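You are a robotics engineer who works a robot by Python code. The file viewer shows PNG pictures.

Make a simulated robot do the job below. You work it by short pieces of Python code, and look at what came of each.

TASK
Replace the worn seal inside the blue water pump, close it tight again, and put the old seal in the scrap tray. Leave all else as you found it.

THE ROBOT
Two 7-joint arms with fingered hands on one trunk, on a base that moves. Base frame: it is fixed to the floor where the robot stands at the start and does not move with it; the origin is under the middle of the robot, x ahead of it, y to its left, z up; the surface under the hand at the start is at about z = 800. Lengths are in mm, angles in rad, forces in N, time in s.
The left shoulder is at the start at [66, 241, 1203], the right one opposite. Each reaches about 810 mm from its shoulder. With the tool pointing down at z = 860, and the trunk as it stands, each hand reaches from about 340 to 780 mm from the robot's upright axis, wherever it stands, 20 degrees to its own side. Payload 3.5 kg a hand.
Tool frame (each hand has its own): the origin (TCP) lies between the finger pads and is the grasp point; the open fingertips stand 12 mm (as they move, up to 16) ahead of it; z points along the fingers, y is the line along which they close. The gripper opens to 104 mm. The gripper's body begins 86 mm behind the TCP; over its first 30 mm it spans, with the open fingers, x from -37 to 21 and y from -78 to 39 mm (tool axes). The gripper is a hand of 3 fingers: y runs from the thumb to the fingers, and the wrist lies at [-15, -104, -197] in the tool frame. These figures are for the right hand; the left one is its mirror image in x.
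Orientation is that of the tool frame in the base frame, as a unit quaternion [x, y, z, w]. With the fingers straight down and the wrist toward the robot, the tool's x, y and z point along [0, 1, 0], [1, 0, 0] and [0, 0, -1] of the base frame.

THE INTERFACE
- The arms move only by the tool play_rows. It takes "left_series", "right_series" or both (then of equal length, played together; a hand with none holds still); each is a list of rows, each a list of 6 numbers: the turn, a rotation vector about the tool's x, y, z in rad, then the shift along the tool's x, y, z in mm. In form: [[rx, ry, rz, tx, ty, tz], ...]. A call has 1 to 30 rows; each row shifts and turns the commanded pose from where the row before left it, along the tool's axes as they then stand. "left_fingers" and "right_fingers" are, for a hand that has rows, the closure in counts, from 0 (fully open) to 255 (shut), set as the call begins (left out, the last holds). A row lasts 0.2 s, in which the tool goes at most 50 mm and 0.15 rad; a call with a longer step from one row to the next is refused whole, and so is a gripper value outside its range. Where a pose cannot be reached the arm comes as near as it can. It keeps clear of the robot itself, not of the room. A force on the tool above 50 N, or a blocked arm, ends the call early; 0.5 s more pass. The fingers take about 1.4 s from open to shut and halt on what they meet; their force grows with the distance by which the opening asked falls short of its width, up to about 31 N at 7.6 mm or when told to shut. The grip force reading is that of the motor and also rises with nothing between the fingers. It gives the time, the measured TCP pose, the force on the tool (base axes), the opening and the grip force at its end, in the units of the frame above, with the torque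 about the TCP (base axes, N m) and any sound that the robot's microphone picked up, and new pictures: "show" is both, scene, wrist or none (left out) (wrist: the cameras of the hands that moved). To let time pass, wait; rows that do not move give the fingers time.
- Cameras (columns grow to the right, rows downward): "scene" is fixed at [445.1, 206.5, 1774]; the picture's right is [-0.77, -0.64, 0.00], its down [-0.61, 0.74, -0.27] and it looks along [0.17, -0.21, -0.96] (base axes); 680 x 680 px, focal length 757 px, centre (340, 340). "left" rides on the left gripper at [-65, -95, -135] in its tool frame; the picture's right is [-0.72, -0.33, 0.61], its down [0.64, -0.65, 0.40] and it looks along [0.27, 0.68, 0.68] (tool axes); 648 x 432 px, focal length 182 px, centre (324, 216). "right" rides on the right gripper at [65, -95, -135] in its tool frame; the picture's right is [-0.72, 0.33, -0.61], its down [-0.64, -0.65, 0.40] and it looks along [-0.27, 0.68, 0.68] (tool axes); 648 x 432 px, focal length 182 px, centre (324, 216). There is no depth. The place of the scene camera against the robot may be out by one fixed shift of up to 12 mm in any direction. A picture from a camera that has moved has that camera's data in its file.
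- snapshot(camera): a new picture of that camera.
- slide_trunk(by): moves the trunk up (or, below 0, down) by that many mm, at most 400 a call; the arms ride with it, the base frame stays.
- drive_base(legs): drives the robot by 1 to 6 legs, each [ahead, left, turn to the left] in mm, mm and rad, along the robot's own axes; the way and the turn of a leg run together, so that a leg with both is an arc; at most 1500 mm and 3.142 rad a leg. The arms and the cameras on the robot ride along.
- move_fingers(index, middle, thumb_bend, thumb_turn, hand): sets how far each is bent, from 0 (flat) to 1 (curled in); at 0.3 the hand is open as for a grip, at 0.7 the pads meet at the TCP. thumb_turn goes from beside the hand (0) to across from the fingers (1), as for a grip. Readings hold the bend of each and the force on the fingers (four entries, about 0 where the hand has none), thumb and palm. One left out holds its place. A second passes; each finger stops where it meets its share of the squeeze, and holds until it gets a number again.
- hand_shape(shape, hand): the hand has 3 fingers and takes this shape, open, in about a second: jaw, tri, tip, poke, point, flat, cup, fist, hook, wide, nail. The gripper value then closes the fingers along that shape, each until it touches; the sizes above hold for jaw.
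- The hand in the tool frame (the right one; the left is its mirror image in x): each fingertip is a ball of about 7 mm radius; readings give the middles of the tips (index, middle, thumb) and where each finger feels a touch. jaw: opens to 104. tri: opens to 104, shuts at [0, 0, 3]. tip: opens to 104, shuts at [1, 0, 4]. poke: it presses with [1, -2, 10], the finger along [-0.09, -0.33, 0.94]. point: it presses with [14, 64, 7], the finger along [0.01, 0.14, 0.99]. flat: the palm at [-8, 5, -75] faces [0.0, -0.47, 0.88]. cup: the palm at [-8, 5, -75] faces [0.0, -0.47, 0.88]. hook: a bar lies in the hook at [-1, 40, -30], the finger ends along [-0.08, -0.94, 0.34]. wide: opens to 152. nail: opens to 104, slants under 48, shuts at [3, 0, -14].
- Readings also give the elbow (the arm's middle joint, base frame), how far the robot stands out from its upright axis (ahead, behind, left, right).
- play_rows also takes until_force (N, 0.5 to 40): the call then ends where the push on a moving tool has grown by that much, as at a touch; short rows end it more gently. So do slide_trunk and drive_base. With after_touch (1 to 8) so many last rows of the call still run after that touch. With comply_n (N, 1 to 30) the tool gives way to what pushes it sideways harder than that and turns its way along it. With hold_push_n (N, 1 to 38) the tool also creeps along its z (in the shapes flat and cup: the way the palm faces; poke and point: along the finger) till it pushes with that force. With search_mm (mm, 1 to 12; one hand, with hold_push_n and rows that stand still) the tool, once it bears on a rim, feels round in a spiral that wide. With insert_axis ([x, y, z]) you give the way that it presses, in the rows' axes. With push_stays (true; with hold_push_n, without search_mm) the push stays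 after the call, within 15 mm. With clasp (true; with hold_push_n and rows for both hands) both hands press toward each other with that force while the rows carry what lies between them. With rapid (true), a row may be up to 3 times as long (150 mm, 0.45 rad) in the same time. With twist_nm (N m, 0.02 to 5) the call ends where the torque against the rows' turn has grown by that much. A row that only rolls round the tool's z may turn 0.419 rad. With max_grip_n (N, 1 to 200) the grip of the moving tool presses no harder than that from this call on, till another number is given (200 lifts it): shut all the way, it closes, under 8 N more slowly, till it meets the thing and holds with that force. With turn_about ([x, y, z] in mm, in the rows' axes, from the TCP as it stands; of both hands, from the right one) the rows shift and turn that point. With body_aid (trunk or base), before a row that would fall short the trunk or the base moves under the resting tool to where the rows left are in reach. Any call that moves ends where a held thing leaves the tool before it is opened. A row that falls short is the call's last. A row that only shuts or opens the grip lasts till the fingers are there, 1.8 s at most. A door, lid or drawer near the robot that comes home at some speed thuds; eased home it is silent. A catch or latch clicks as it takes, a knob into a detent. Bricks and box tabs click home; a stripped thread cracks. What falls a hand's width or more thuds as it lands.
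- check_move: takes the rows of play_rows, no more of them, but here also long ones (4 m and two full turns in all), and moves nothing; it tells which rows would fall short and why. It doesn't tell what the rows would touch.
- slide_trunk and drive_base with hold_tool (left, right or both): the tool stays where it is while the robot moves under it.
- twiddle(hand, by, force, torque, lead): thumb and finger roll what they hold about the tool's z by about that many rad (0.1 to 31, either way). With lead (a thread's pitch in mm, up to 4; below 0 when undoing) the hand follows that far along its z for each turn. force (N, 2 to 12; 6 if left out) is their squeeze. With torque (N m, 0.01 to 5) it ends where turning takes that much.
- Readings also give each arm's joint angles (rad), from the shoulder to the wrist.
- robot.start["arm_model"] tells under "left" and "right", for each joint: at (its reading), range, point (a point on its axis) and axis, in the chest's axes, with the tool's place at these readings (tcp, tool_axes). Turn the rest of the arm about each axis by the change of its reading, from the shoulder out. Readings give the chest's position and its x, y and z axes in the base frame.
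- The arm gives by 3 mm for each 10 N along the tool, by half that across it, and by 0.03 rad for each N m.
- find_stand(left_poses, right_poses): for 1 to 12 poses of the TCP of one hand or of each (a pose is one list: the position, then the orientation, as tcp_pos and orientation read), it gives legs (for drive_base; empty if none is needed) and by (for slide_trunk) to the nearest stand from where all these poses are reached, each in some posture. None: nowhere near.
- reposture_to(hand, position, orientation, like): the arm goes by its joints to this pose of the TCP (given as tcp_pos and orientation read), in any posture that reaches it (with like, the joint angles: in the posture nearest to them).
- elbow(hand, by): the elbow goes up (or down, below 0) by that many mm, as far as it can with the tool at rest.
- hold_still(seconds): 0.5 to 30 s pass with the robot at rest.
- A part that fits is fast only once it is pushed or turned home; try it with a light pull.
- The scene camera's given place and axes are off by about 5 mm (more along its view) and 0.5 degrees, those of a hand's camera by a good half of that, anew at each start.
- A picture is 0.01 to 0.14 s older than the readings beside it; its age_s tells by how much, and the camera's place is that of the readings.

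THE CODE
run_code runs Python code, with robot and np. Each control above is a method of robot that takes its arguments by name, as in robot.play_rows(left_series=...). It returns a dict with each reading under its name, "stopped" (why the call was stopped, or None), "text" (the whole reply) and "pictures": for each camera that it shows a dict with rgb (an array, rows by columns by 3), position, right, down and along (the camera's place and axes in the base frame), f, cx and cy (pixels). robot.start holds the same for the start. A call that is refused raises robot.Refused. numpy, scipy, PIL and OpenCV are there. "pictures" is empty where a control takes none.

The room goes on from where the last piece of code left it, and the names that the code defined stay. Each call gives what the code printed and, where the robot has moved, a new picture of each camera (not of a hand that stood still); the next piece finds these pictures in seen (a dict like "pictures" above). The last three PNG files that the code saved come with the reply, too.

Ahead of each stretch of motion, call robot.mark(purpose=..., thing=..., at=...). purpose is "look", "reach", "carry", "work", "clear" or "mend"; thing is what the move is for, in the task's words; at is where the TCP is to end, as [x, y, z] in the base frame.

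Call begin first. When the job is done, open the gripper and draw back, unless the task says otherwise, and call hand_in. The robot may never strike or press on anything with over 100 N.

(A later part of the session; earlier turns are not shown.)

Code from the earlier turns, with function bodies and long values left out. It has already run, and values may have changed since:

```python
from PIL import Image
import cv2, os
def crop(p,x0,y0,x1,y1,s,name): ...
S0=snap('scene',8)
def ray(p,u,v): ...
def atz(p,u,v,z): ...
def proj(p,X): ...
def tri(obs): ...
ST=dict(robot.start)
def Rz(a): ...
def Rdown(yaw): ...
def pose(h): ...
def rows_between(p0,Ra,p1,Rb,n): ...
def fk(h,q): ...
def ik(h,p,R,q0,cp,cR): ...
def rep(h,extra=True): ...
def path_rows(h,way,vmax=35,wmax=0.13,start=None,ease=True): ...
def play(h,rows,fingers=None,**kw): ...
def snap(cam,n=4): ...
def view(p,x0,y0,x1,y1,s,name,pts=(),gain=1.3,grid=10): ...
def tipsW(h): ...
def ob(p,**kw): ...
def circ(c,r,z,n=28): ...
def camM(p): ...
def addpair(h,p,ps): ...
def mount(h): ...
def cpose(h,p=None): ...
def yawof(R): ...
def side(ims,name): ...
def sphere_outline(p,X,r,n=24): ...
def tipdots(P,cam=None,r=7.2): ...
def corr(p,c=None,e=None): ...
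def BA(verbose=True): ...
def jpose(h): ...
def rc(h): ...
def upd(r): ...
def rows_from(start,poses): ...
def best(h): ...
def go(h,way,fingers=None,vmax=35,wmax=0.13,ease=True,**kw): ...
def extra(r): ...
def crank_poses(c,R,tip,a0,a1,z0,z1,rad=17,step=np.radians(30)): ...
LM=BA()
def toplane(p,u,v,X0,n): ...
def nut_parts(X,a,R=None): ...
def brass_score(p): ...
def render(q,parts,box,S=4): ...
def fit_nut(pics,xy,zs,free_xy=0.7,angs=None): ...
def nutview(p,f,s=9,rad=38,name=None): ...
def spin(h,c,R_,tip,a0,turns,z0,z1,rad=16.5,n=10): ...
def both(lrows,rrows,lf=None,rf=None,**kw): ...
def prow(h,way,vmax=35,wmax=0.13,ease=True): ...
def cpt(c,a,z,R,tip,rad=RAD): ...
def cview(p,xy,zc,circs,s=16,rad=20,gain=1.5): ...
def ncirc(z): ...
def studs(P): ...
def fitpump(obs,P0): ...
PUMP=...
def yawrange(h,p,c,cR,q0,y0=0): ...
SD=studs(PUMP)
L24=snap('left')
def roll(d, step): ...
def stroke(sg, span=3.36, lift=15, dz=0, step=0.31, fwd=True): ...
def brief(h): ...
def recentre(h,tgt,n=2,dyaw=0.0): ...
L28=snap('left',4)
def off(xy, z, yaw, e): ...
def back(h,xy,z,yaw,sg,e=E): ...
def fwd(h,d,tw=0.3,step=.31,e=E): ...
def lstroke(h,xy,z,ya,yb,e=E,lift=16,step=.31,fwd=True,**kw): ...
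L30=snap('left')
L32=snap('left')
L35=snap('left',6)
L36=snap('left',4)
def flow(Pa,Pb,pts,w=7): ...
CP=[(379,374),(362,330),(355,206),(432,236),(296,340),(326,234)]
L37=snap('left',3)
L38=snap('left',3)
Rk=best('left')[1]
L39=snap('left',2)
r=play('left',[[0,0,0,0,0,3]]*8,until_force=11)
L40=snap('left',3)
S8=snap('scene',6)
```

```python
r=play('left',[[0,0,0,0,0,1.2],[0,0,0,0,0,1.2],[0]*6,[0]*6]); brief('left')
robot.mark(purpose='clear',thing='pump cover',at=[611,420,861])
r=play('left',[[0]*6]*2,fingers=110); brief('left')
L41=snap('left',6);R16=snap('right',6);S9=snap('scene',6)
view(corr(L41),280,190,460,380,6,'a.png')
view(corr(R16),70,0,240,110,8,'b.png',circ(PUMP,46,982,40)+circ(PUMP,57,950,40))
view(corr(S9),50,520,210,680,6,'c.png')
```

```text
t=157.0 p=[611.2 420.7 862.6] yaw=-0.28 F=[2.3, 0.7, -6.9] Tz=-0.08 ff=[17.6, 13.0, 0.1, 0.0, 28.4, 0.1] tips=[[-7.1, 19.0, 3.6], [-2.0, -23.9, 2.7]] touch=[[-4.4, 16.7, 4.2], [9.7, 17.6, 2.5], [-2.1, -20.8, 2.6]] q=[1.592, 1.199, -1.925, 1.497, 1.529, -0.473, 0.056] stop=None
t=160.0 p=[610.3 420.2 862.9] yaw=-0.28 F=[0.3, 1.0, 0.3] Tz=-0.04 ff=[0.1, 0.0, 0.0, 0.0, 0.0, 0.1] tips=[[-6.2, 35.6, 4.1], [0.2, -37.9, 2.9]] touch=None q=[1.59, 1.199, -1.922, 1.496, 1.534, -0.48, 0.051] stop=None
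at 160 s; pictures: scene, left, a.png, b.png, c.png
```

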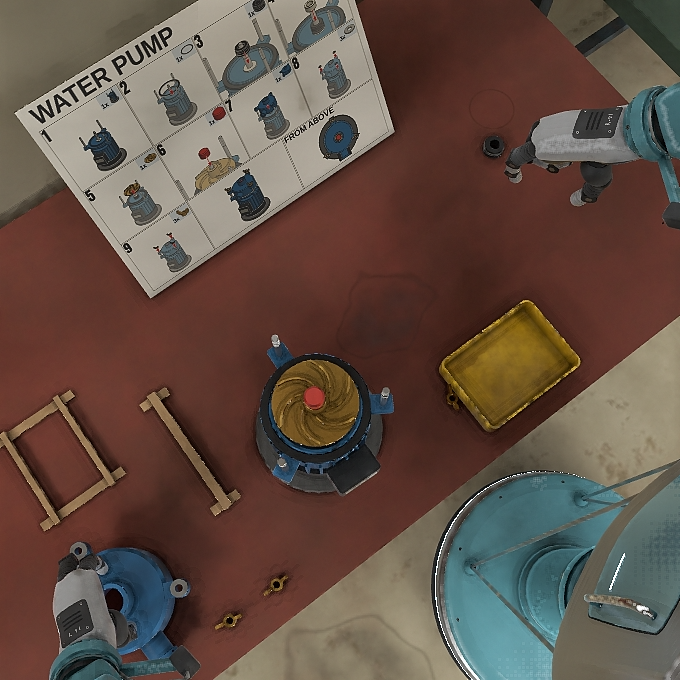

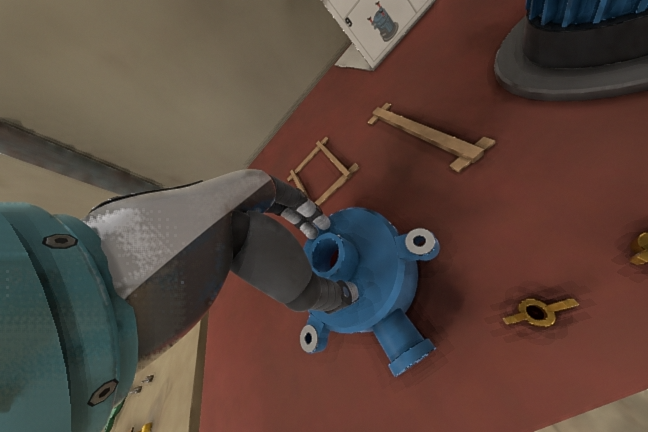

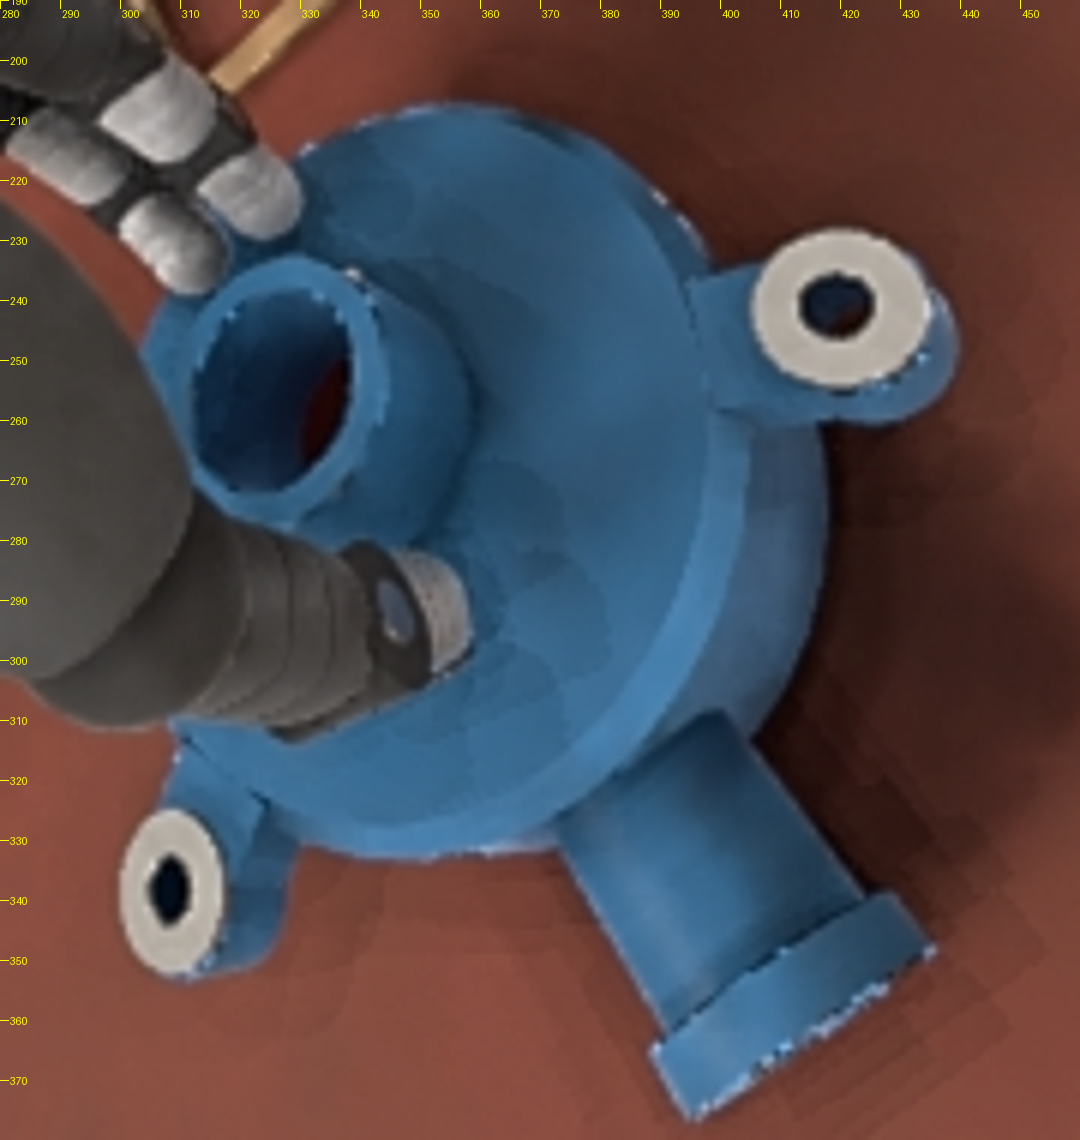

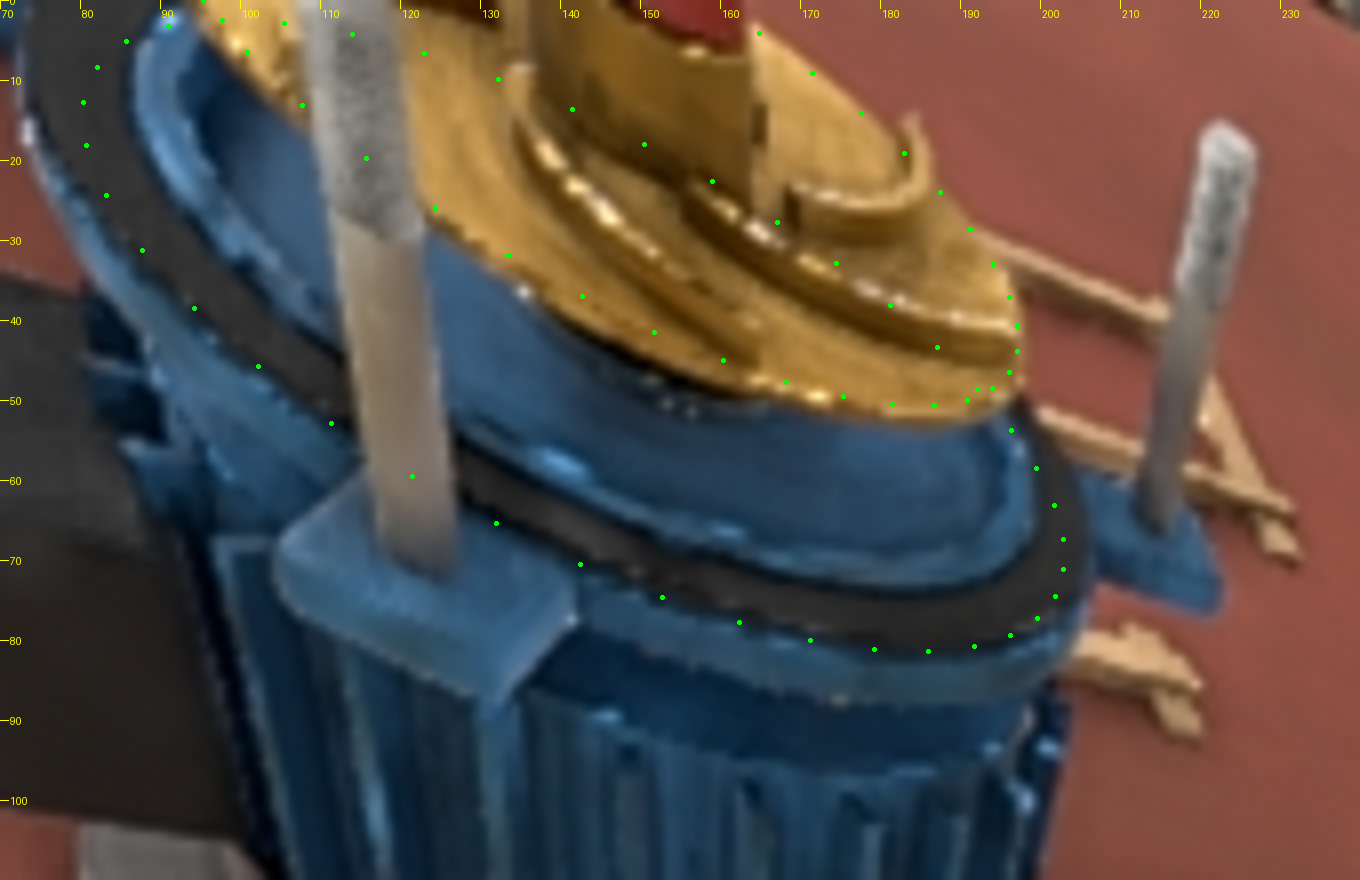

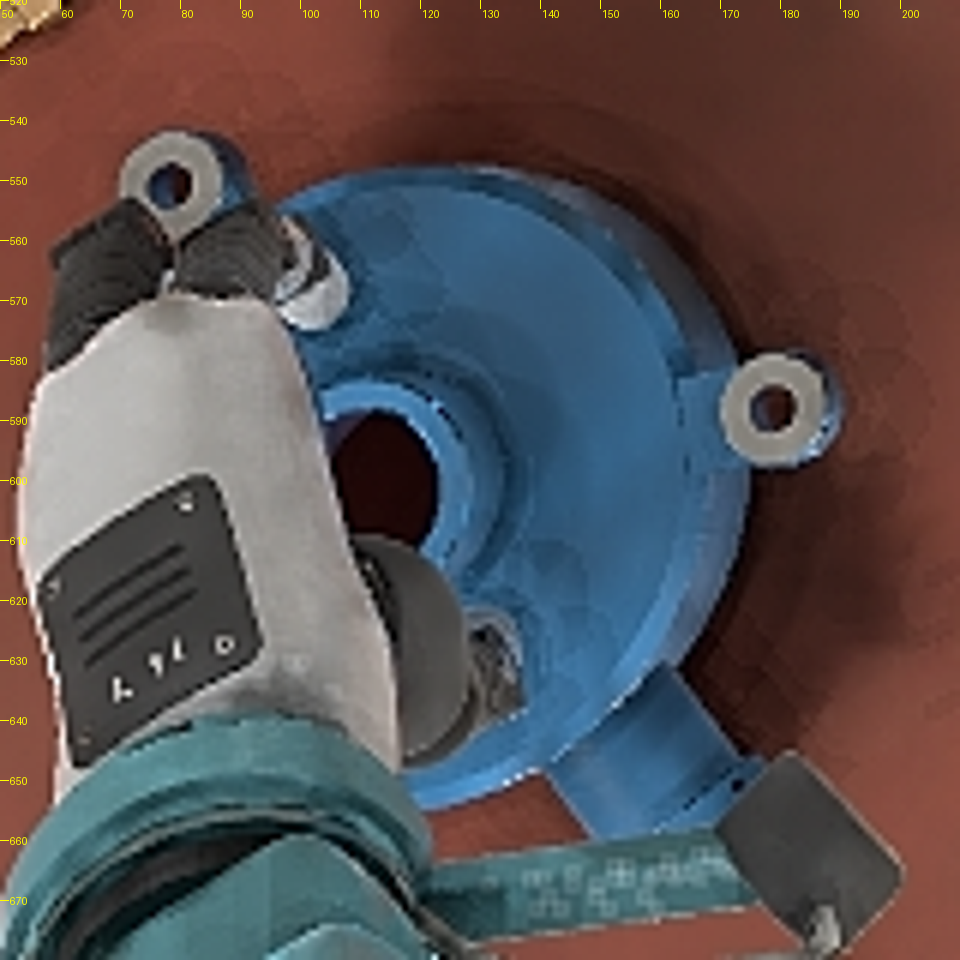

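```python
PX=PUMP[:2].copy(); YR=0.35; Rr=Rdown(YR)
robot.mark(purpose='reach',thing='red impeller nut',at=[*map(float,PX),1008])
r=go('right',[([530,-40,1055],Rr),([*PX,1048],Rr)],fingers=150,vmax=40); brief('right')
R17=snap('right',6)
side([cview(R17,PX,1000,[(9.5,1011,'lime'),(10.5,1000,'cyan'),(11.5,988,'red')],s=14,rad=30),cview(L32,PX,1010,[(9.5,1011,'lime')],s=14,rad=22)],'a.png')
view(corr(R17),215,170,375,330,7,'b.png',list(SD.values())[:3]+circ(PUMP,46,982,40))
```

```text
t=162.5 p=[ 562.2  114.2 1048.9] yaw=0.35 F=[0.0, -0.4, -0.4] Tz=0.02 ff=[0.0, 0.0, 0.0, 0.1, 0.1, 0.1] tips=[[-0.7, 29.0, 4.6], [0.5, -29.1, 1.9]] touch=None q=[1.923, -0.002, -1.689, 1.555, -1.965, 1.251, -1.824] stop=None
at 162 s; pictures: scene, right, a.png, b.png
```

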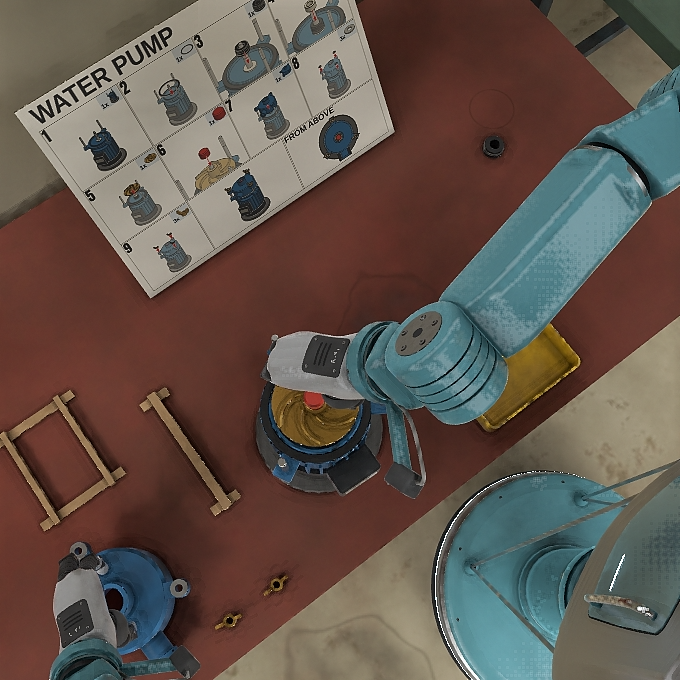

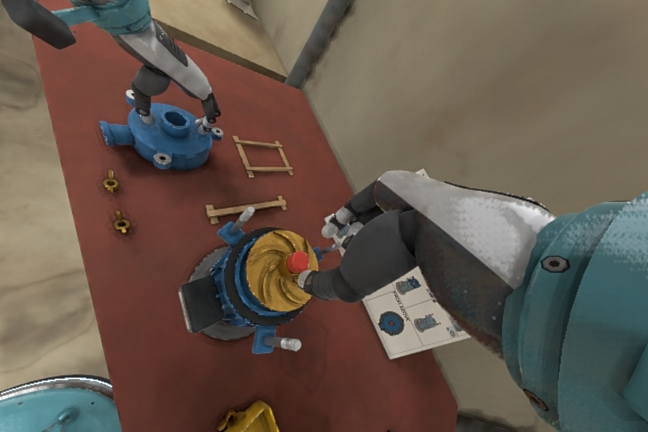

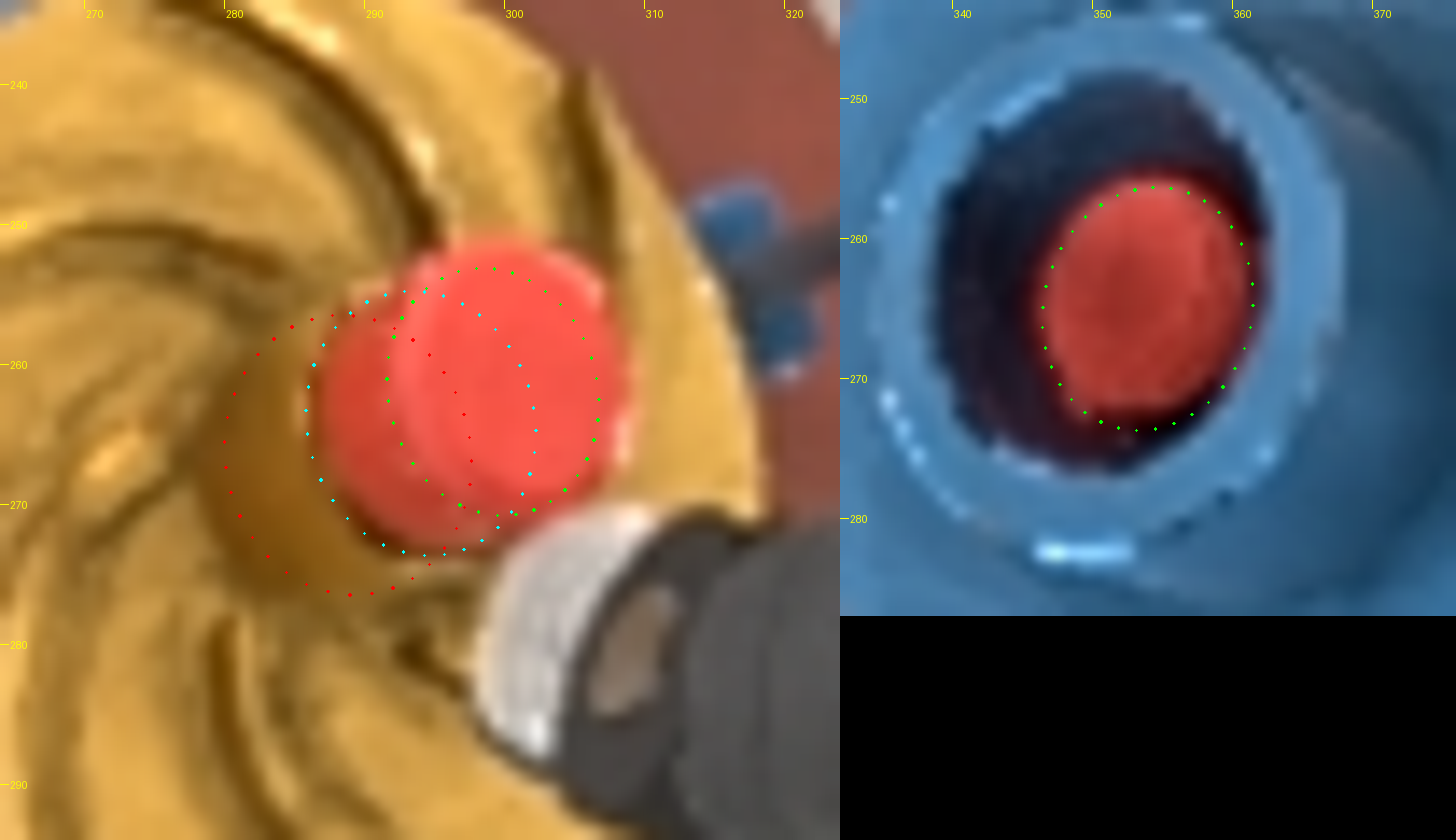

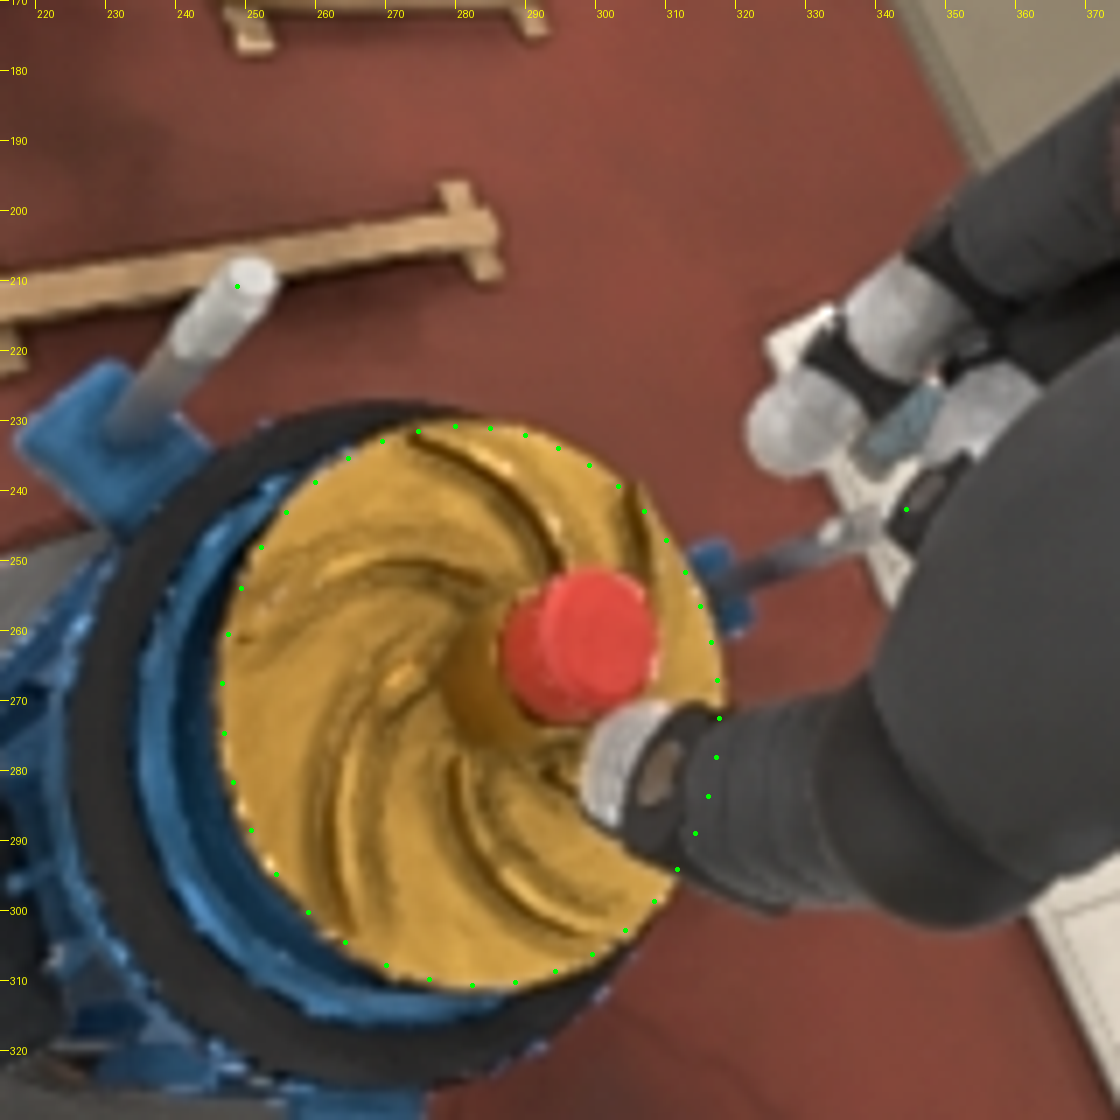

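```python
r=go('right',[([*PX,1010],Rr)],fingers=172,vmax=14); brief('right')
R18=snap('right',4)
robot.mark(purpose='work',thing='red impeller nut',at=[*map(float,PX),1011])
r=upd(robot.twiddle(hand='right',by=-6.3,force=7,lead=-1.0)); brief('right'); print({k:v for k,v in r.items() if not k.startswith(('left_','right_')) and k not in('text','pictures')})
R19=snap('right',4)
side([view(corr(P),250,200,370,320,6,None,gain=1.1) for P in(R18,R19)],'a.png')
```

```text
t=164.0 p=[ 562.7  113.  1009. ] yaw=0.35 F=[0.5, -0.4, 0.3] Tz=0.0 ff=[0.1, 0.1, 0.0, 0.0, 0.0, 0.0] tips=[[0.0, 23.1, 4.4], [-0.5, -25.3, 3.0]] touch=None q=[1.857, 0.002, -1.747, 1.574, -2.051, 1.201, -1.765] stop=None
t=229.6 p=[ 560.5  115.5 1009.2] yaw=0.72 F=[-0.1, 0.4, 1.0] Tz=0.0 ff=[0.0, 0.1, 0.0, 0.0, 0.1, 0.0] tips=[[-0.4, 21.9, 3.8], [0.8, -21.1, 3.0]] touch=None q=[1.85, 0.093, -1.758, 1.597, -1.963, 0.946, -2.159] stop=None
    ['fingers rolled: -6.283', 'strokes: 6']
{'stopped': None, 'time_s': 229.6, 'trunk travel left (down, up)': [-303.0, 451.0], 'robot x, y, heading': [70.8, -1.1, -0.001], 'stands out': [612.0, 240.0, 575.0, 304.0], 'chest position': [115.7, 0.7, 1209.4], 'chest axes': [[0.9922, 0.0, -0.1249], [0.0, 1.0, 0.0], [0.1249, 0.0, 0.9922]], 'fingers rolled': -6.283, 'strokes': 6}
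at 230 s; pictures: scene, right, a.png
```

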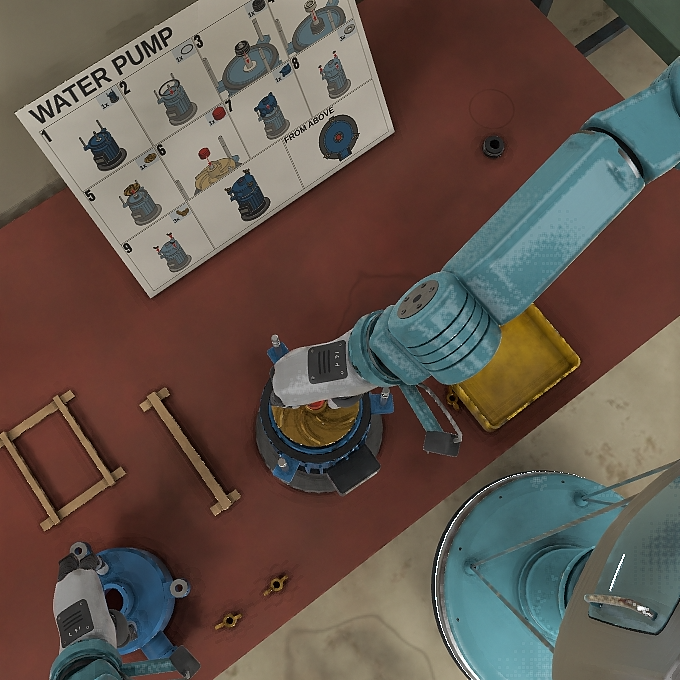

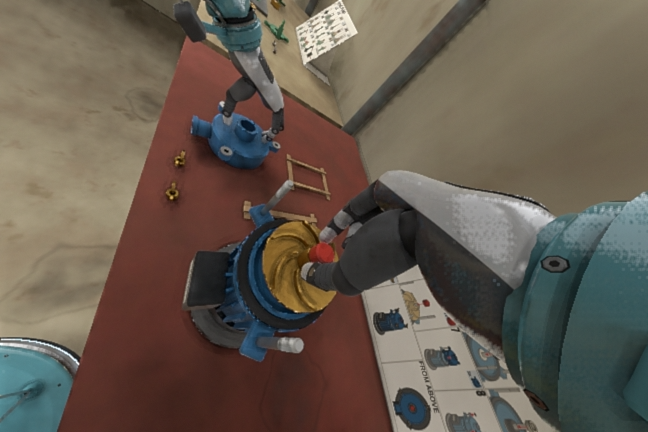

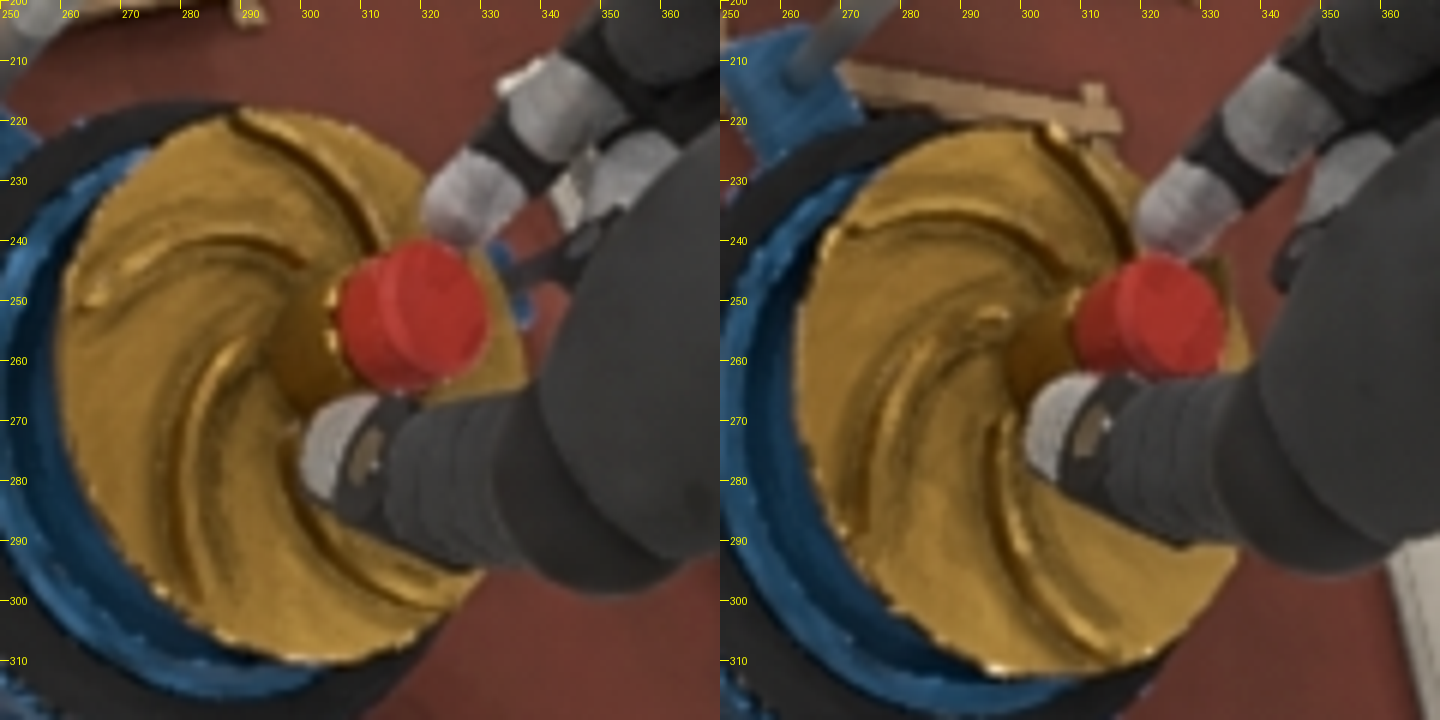

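```python
S10=snap('scene',4)
side([view(P,265,385,365,455,7,None) for P in(S9,S10)],'a.png')
side([cview(P,PX,1003,[(9.5,1012.5,'lime'),(10.5,1000,'cyan')],s=16,rad=22,gain=1.2) for P in(R18,R19)],'b.png')
for d in(.7,-2.2): print(robot.check_move(right_series=roll(d,.1))['text'][:600])
print(ST['text'][-500:])
```

```text
right hand would fall short: row 6, 7 (row 6: joint 7 at its end (1 is at the shoulder); short by 0.0 mm and 0.105 rad; another posture of the arm reaches the last pose; with body_aid the robot looks for a place from which the rows are in reach)
right fingertips at the last pose, as now bent (base frame): [[563.0, 136.0, 1005.0], [567.0, 109.0, 1056.0], [555.0, 94.0, 1006.0]]
right hand would fall short: row 16, 17, 18, 19, 20, 21, 22 (row 16: joint 2 at its end (1 is at the shoulder); short by 1.0 mm and 0.07 rad; no clear posture reaches the last pose from here; it does with the base 71.0 mm ahead and 71.0 to the left; it does with the tool turned by [0.524, 0.052, 0.0] rad about the base axes; with body_aid the robot looks for a place from which the rows are in reach)
right fingertips at the last pose, as now bent (base frame): [[562.0, 94.0, 1005.0], [550.0, 117.0, 1056.0], [559.0, 136.0, 1006.0]]
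rces: [0.0, 0.1, 0.0, 0.0, 0.1, 0.0]
right_fingertips: [[-0.4, 21.9, 3.8], [-8.3, -3.9, -46.6], [0.8, -21.1, 3.0]]
right_joint angles: [1.85, 0.093, -1.758, 1.597, -1.963, 0.946, -2.159]
right_elbow: [435.3, -238.6, 1247.4]
trunk travel left (down, up): [-303.0, 451.0]
robot x, y, heading: [70.8, -1.1, -0.001]
stands out: [612.0, 240.0, 575.0, 304.0]
chest position: [115.7, 0.7, 1209.4]
chest axes: [[0.9922, 0.0, -0.1249], [0.0, 1.0, 0.0], [0.1249, 0.0, 0.9922]]
fingers rolled: -6.283
strokes: 6
at 230 s; pictures: scene, a.png, b.png
```

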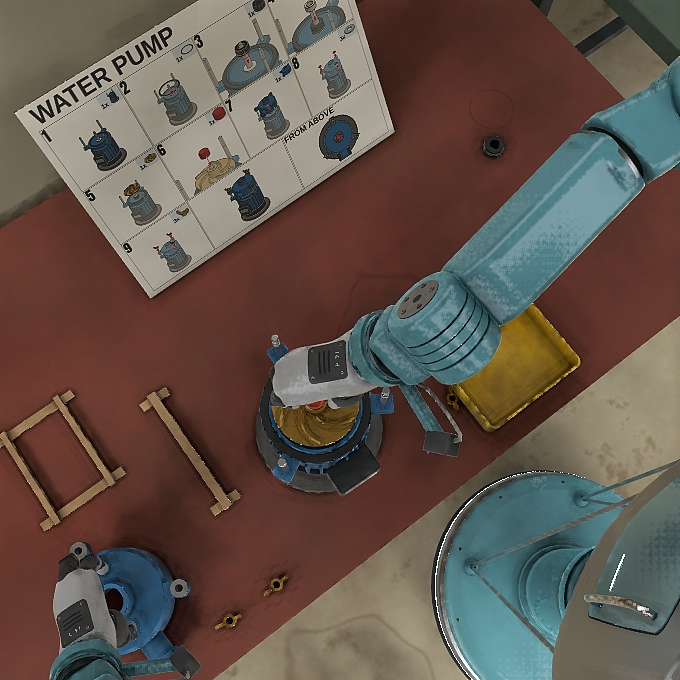

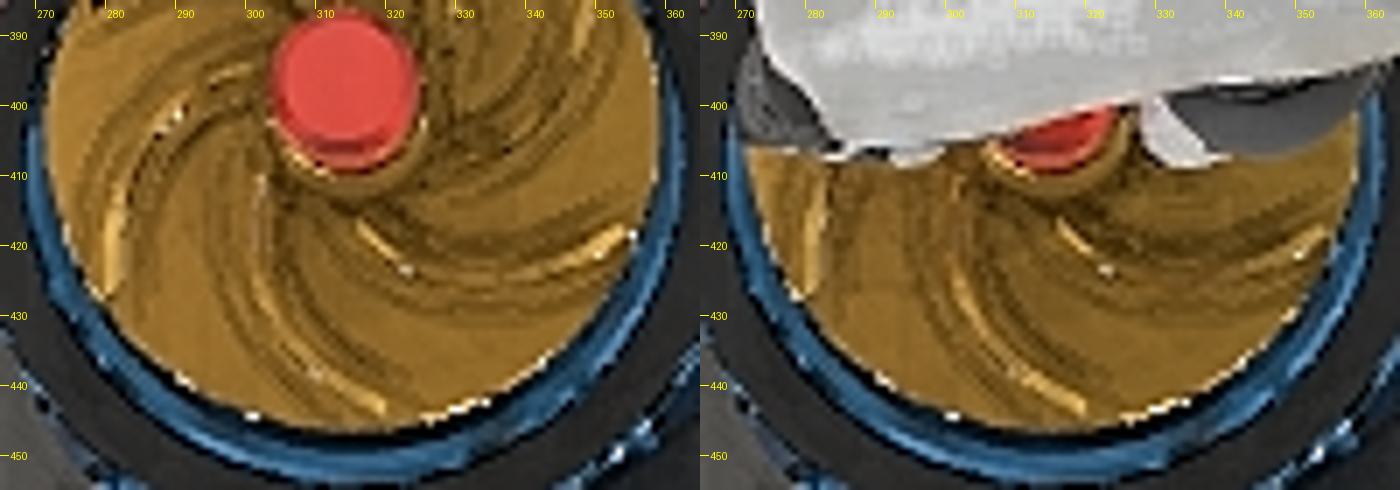

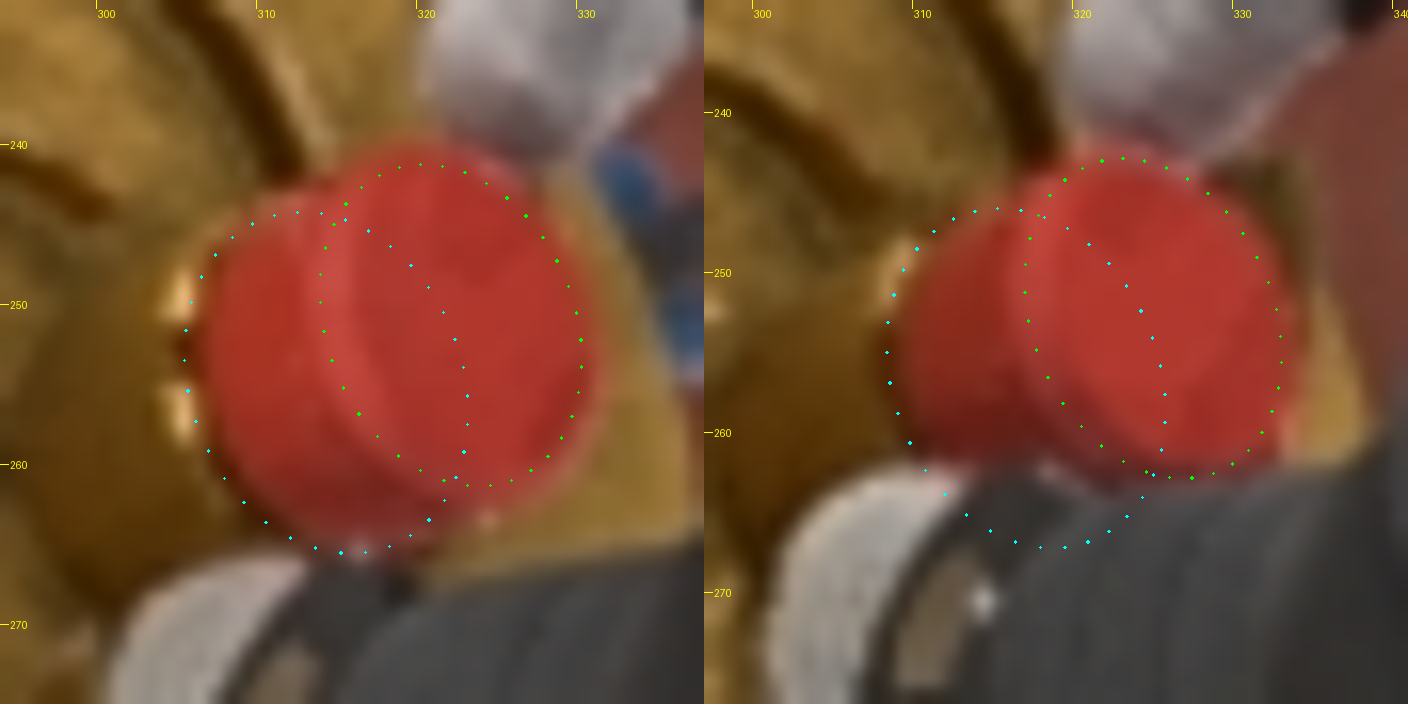

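```python
robot.mark(purpose='reach',thing='red impeller nut',at=[*map(float,PX),1010])
p,R=best('right'); pl,Rl=best('left')
rr=prow('right',[(p+[0,0,45],R),([540,-60,1065],Rdown(.5)),([540,-170,1050],Rdown(.35))],vmax=40)
lr=prow('left',[(pl+[0,0,45],Rl),([595,330,1040],Rdown(-.5)),([570,190,1062],Rdown(-1.0)),([*PX,1050],Rdown(-1.3))],vmax=40)
r=both(lr,rr,rf=150); brief('left'); brief('right')
r=upd(robot.hand_shape(shape='tip',hand='left'))
L42=snap('left',4); S11=snap('scene',6)
print(robot.check_move(left_series=prow('left',[([*PX,1010],Rdown(-1.6))])+roll(-1.4,.4)+roll(5.2,.4))['text'])
side([cview(L42,PX,1003,[(9.5,1012.5,'lime'),(10.5,1000,'cyan')],s=14,rad=22,gain=1.2),view(corr(S11),55,525,205,675,5,None)],'a.png')
```

```text
t=232.8 p=[ 562.   112.2 1051.8] yaw=-1.30 F=[0.4, -0.4, 0.5] Tz=0.02 ff=[0.0, 0.1, 0.0, 0.0, 0.1, 0.1] tips=[[-6.2, 35.6, 4.1], [0.2, -37.9, 2.9]] touch=None q=[1.831, 0.773, -1.628, 1.749, 1.902, -0.984, -0.391] stop=None
t=232.8 p=[ 537.2 -170.7 1050. ] yaw=0.35 F=[0.1, -0.6, -0.3] Tz=0.01 ff=[0.0, 0.1, 0.1, 0.0, 0.0, 0.0] tips=[[0.1, 28.7, 4.4], [0.2, -28.8, 2.7]] touch=None q=[2.0, 0.962, -1.787, 2.211, -1.957, 1.114, -2.114] stop=None
every row is in reach
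left fingertips at the last pose, as now bent (base frame): [[529.0, 159.0, 1005.0], [557.0, 105.0, 1054.0], [597.0, 65.0, 1006.0]]
at 234 s; pictures: scene, right, left, a.png
```

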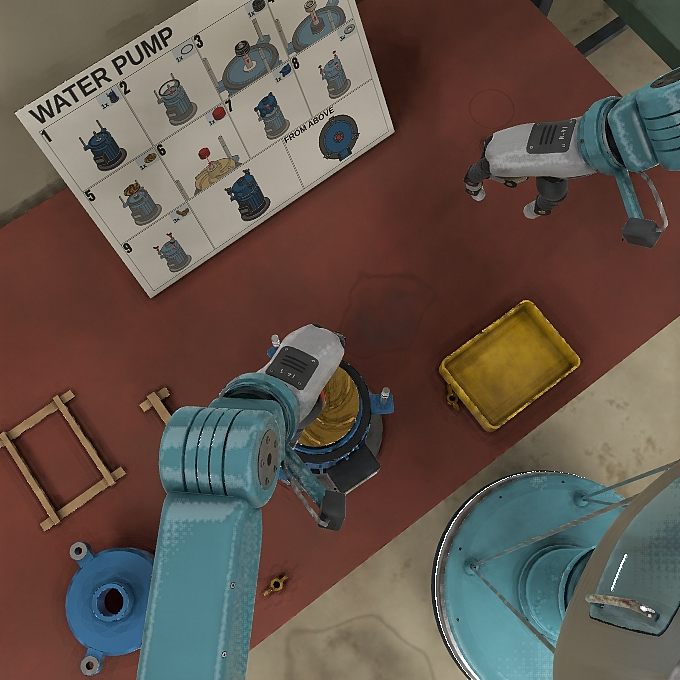

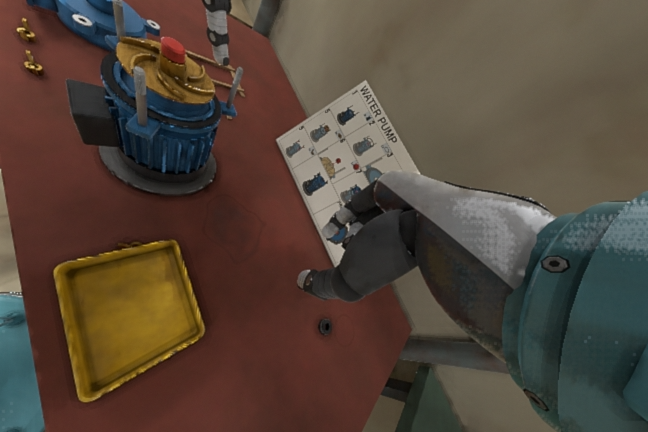

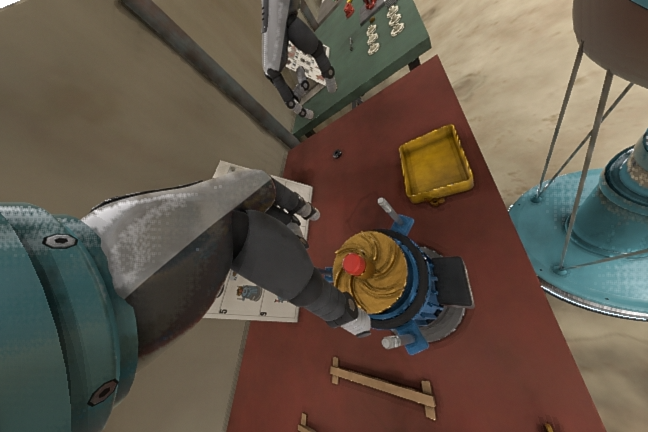

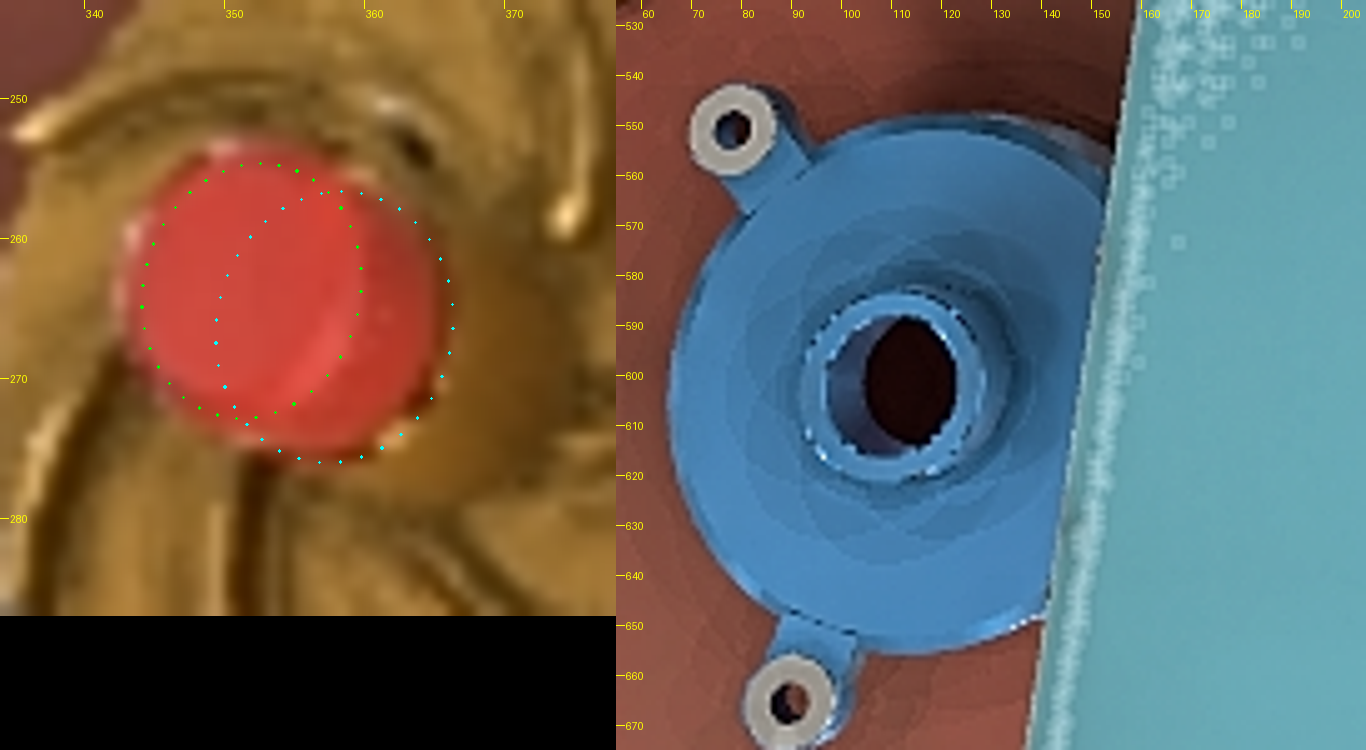

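```python
RA=snap('right',6)
def redtop(P,box=(150,25,200,80)):
    x0,y0,x1,y1=box; im=P['rgb'][y0:y1,x0:x1].astype(float); w=np.clip((im[...,0]-2.2*im[...,1])/25,0,1)*np.clip((im[...,0]-100)/30,0,1)
    yy,xx=np.mgrid[y0:y1,x0:x1]; return np.round([(w*xx).sum()/w.sum(),(w*yy).sum()/w.sum(),w.sum()],2).tolist()
print(redtop(RA),proj(corr(RA),[[*PX,1006],[*PX,1007]]).tolist())
p,R=best('left')
rows=roll(-1.2,.3)+path_rows('left',[([*PX,1010.3],Rdown(-2.9))],vmax=14,wmax=.14,start=(p,Rz(-1.2)@R))
r=play('left',rows,fingers=172); brief('left')
robot.mark(purpose='work',thing='red impeller nut',at=[*map(float,PX),1013])
r=play('left',[[0]*6]*2,fingers=255,max_grip_n=9); brief('left')
def turn(h,d,dz,tw=0.3,step=.3):
    s=np.sign(d); return play(h,[[0,0,-s*.14,0,0,dz/2]]+roll(d-s*.28,step)+[[0,0,-s*.14,0,0,dz/2]],twist_nm=tw)
r=turn('left',5.0,-0.9); brief('left'); print(ST['left_finger_force'])
RB=snap('right',6); L43=snap('left',3)
side([view(P,140,15,210,95,9,None,gain=1.2) for P in(RA,RB)],'a.png')
```

```text
[173.85, 47.28, 209.12] [[174.13356188766357, 52.71795090946233], [174.1821970310281, 51.85555239319194]]
t=236.2 p=[ 562.1  114.5 1009.2] yaw=-2.90 F=[-0.3, 0.5, 0.1] Tz=0.02 ff=[0.0, 0.1, 0.1, 0.0, 0.1, 0.0] tips=[[0.0, 24.0, 4.7], [-0.9, -24.6, 3.3]] touch=None q=[1.682, 0.225, -1.543, 0.915, 2.098, -1.951, -2.101] stop=None
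t=237.5 p=[ 561.7  113.9 1008.9] yaw=-2.90 F=[0.1, 0.4, 0.8] Tz=0.02 ff=[8.6, 0.0, 0.0, 0.0, 7.6, 0.0] tips=[[0.1, 14.7, 3.4], [0.7, -15.6, 3.7]] touch=[[-0.9, 10.2, 3.9], None, [-0.3, -11.2, 1.9]] q=[1.682, 0.225, -1.543, 0.918, 2.098, -1.95, -2.1] stop=None
t=242.0 p=[ 564.4  115.6 1008.7] yaw=2.09 F=[5.0, 2.6, 0.0] Tz=-0.05 ff=[8.3, 0.0, 0.0, 0.0, 6.9, 0.1] tips=[[-1.2, 11.5, 4.6], [-2.6, -15.9, 3.0]] touch=[[-0.8, 7.6, 3.4], None, [0.0, -12.1, 1.8]] q=[2.065, -0.024, -2.234, 1.15, 2.14, -1.817, 3.009] stop=None
8.7
at 242 s; pictures: scene, left, a.png
```

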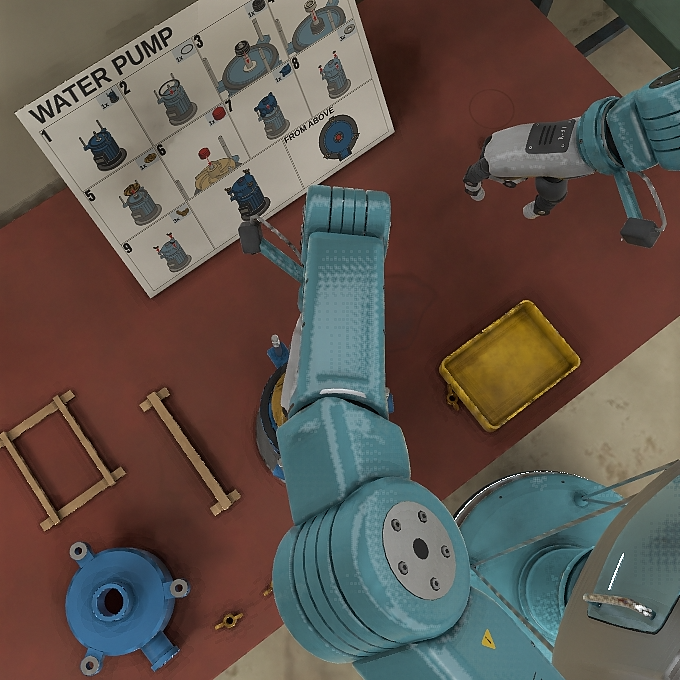

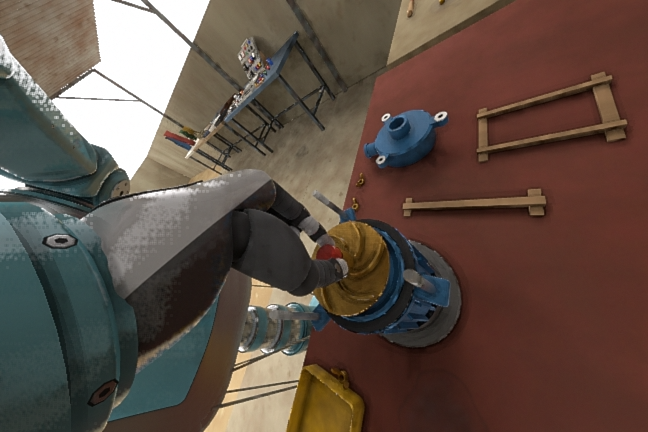

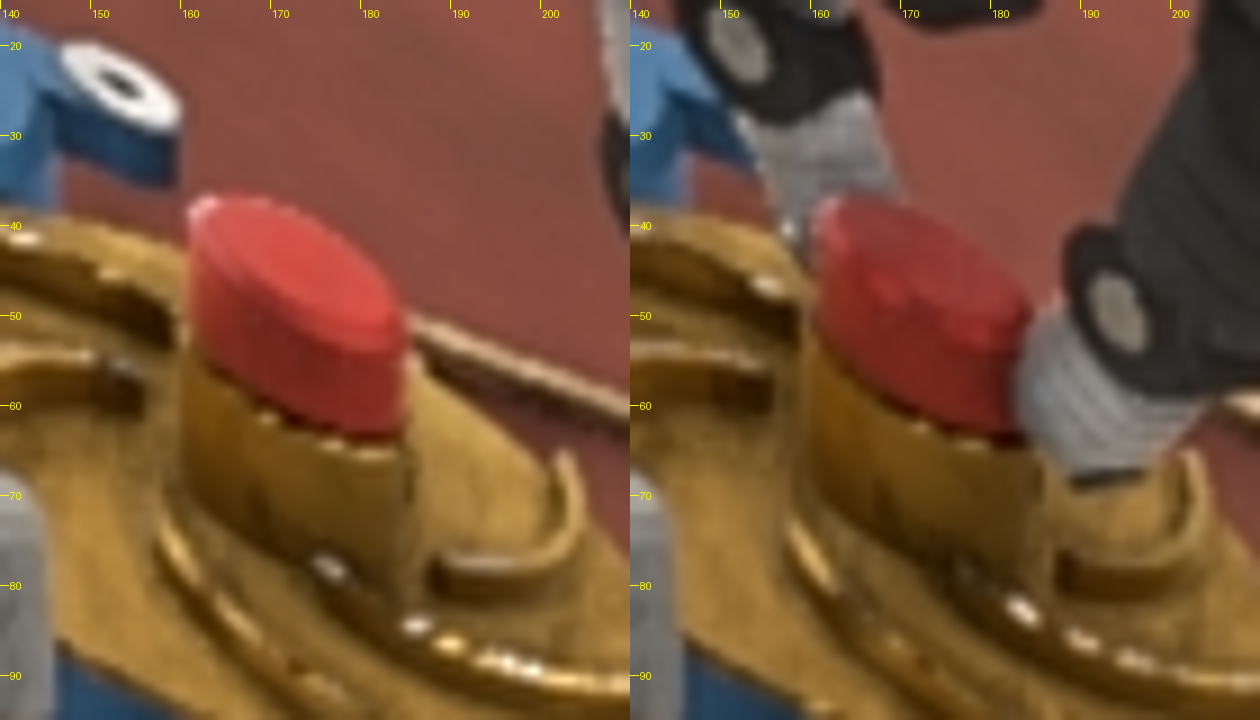

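```python
TL,BL,BR=LM['cardTL'],LM['cardBL'],LM['cardBR']
def card(P,u0,v0,u1,v1,W=700):
    q=corr(P);Hh=int(W*(v1-v0)*np.linalg.norm(BL-TL)/((u1-u0)*np.linalg.norm(BR-BL)))
    uu,vv=np.meshgrid(np.linspace(u0,u1,W),np.linspace(v0,v1,Hh)); X=TL+uu[...,None]*(BR-BL)+vv[...,None]*(BL-TL)
    uv=proj(q,X.reshape(-1,3)).reshape(Hh,W,2).astype(np.float32)-0.5
    return Image.fromarray(np.clip(cv2.remap(P['rgb'],uv[...,0],uv[...,1],cv2.INTER_CUBIC)*1.3,0,255).astype(np.uint8))
cands={k:v for k,v in globals().items() if isinstance(v,dict) and 'rgb' in v and v.get('cam') in('left','right','scene') and k[0] in'LRS' and len(k)<4}
for nm,(u,v) in dict(s6=(.375,.56),s3=(.62,.28),s4=(.86,.27)).items():
    X=TL+u*(BR-BL)+v*(BL-TL);o=[]
    for k,P in cands.items():
        q=corr(P);a=proj(q,X)
        if (X-q['position'])@q['along']>0 and 10<a[0]<P['rgb'].shape[1]-10 and 10<a[1]<P['rgb'].shape[0]-10:
            J=np.array([proj(q,X+(BR-BL)/421)-a,proj(q,X+(BL-TL)/302)-a]); o.append((round(np.linalg.svd(J)[1][1],2),k))
    print(nm,sorted(o)[::-1][:6])
side([card(L24,.25,.38,.5,.69,600),card(L30,.25,.38,.5,.69,600)],'a.png')
side([card(L28,.25,.38,.5,.69,600),card(S0,.25,.38,.5,.69,600)],'b.png')
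```

```text
s6 [(np.float64(0.76), 'L30'), (np.float64(0.75), 'L29'), (np.float64(0.7), 'S9'), (np.float64(0.7), 'S8'), (np.float64(0.7), 'S7'), (np.float64(0.7), 'S6')]
s3 [(np.float64(0.74), 'S9'), (np.float64(0.74), 'S8'), (np.float64(0.74), 'S7'), (np.float64(0.74), 'S6'), (np.float64(0.74), 'S5'), (np.float64(0.74), 'S4')]
s4 [(np.float64(0.69), 'S9'), (np.float64(0.69), 'S8'), (np.float64(0.69), 'S7'), (np.float64(0.69), 'S6'), (np.float64(0.69), 'S5'), (np.float64(0.69), 'S4')]
at 242 s; pictures: a.png, b.png
```

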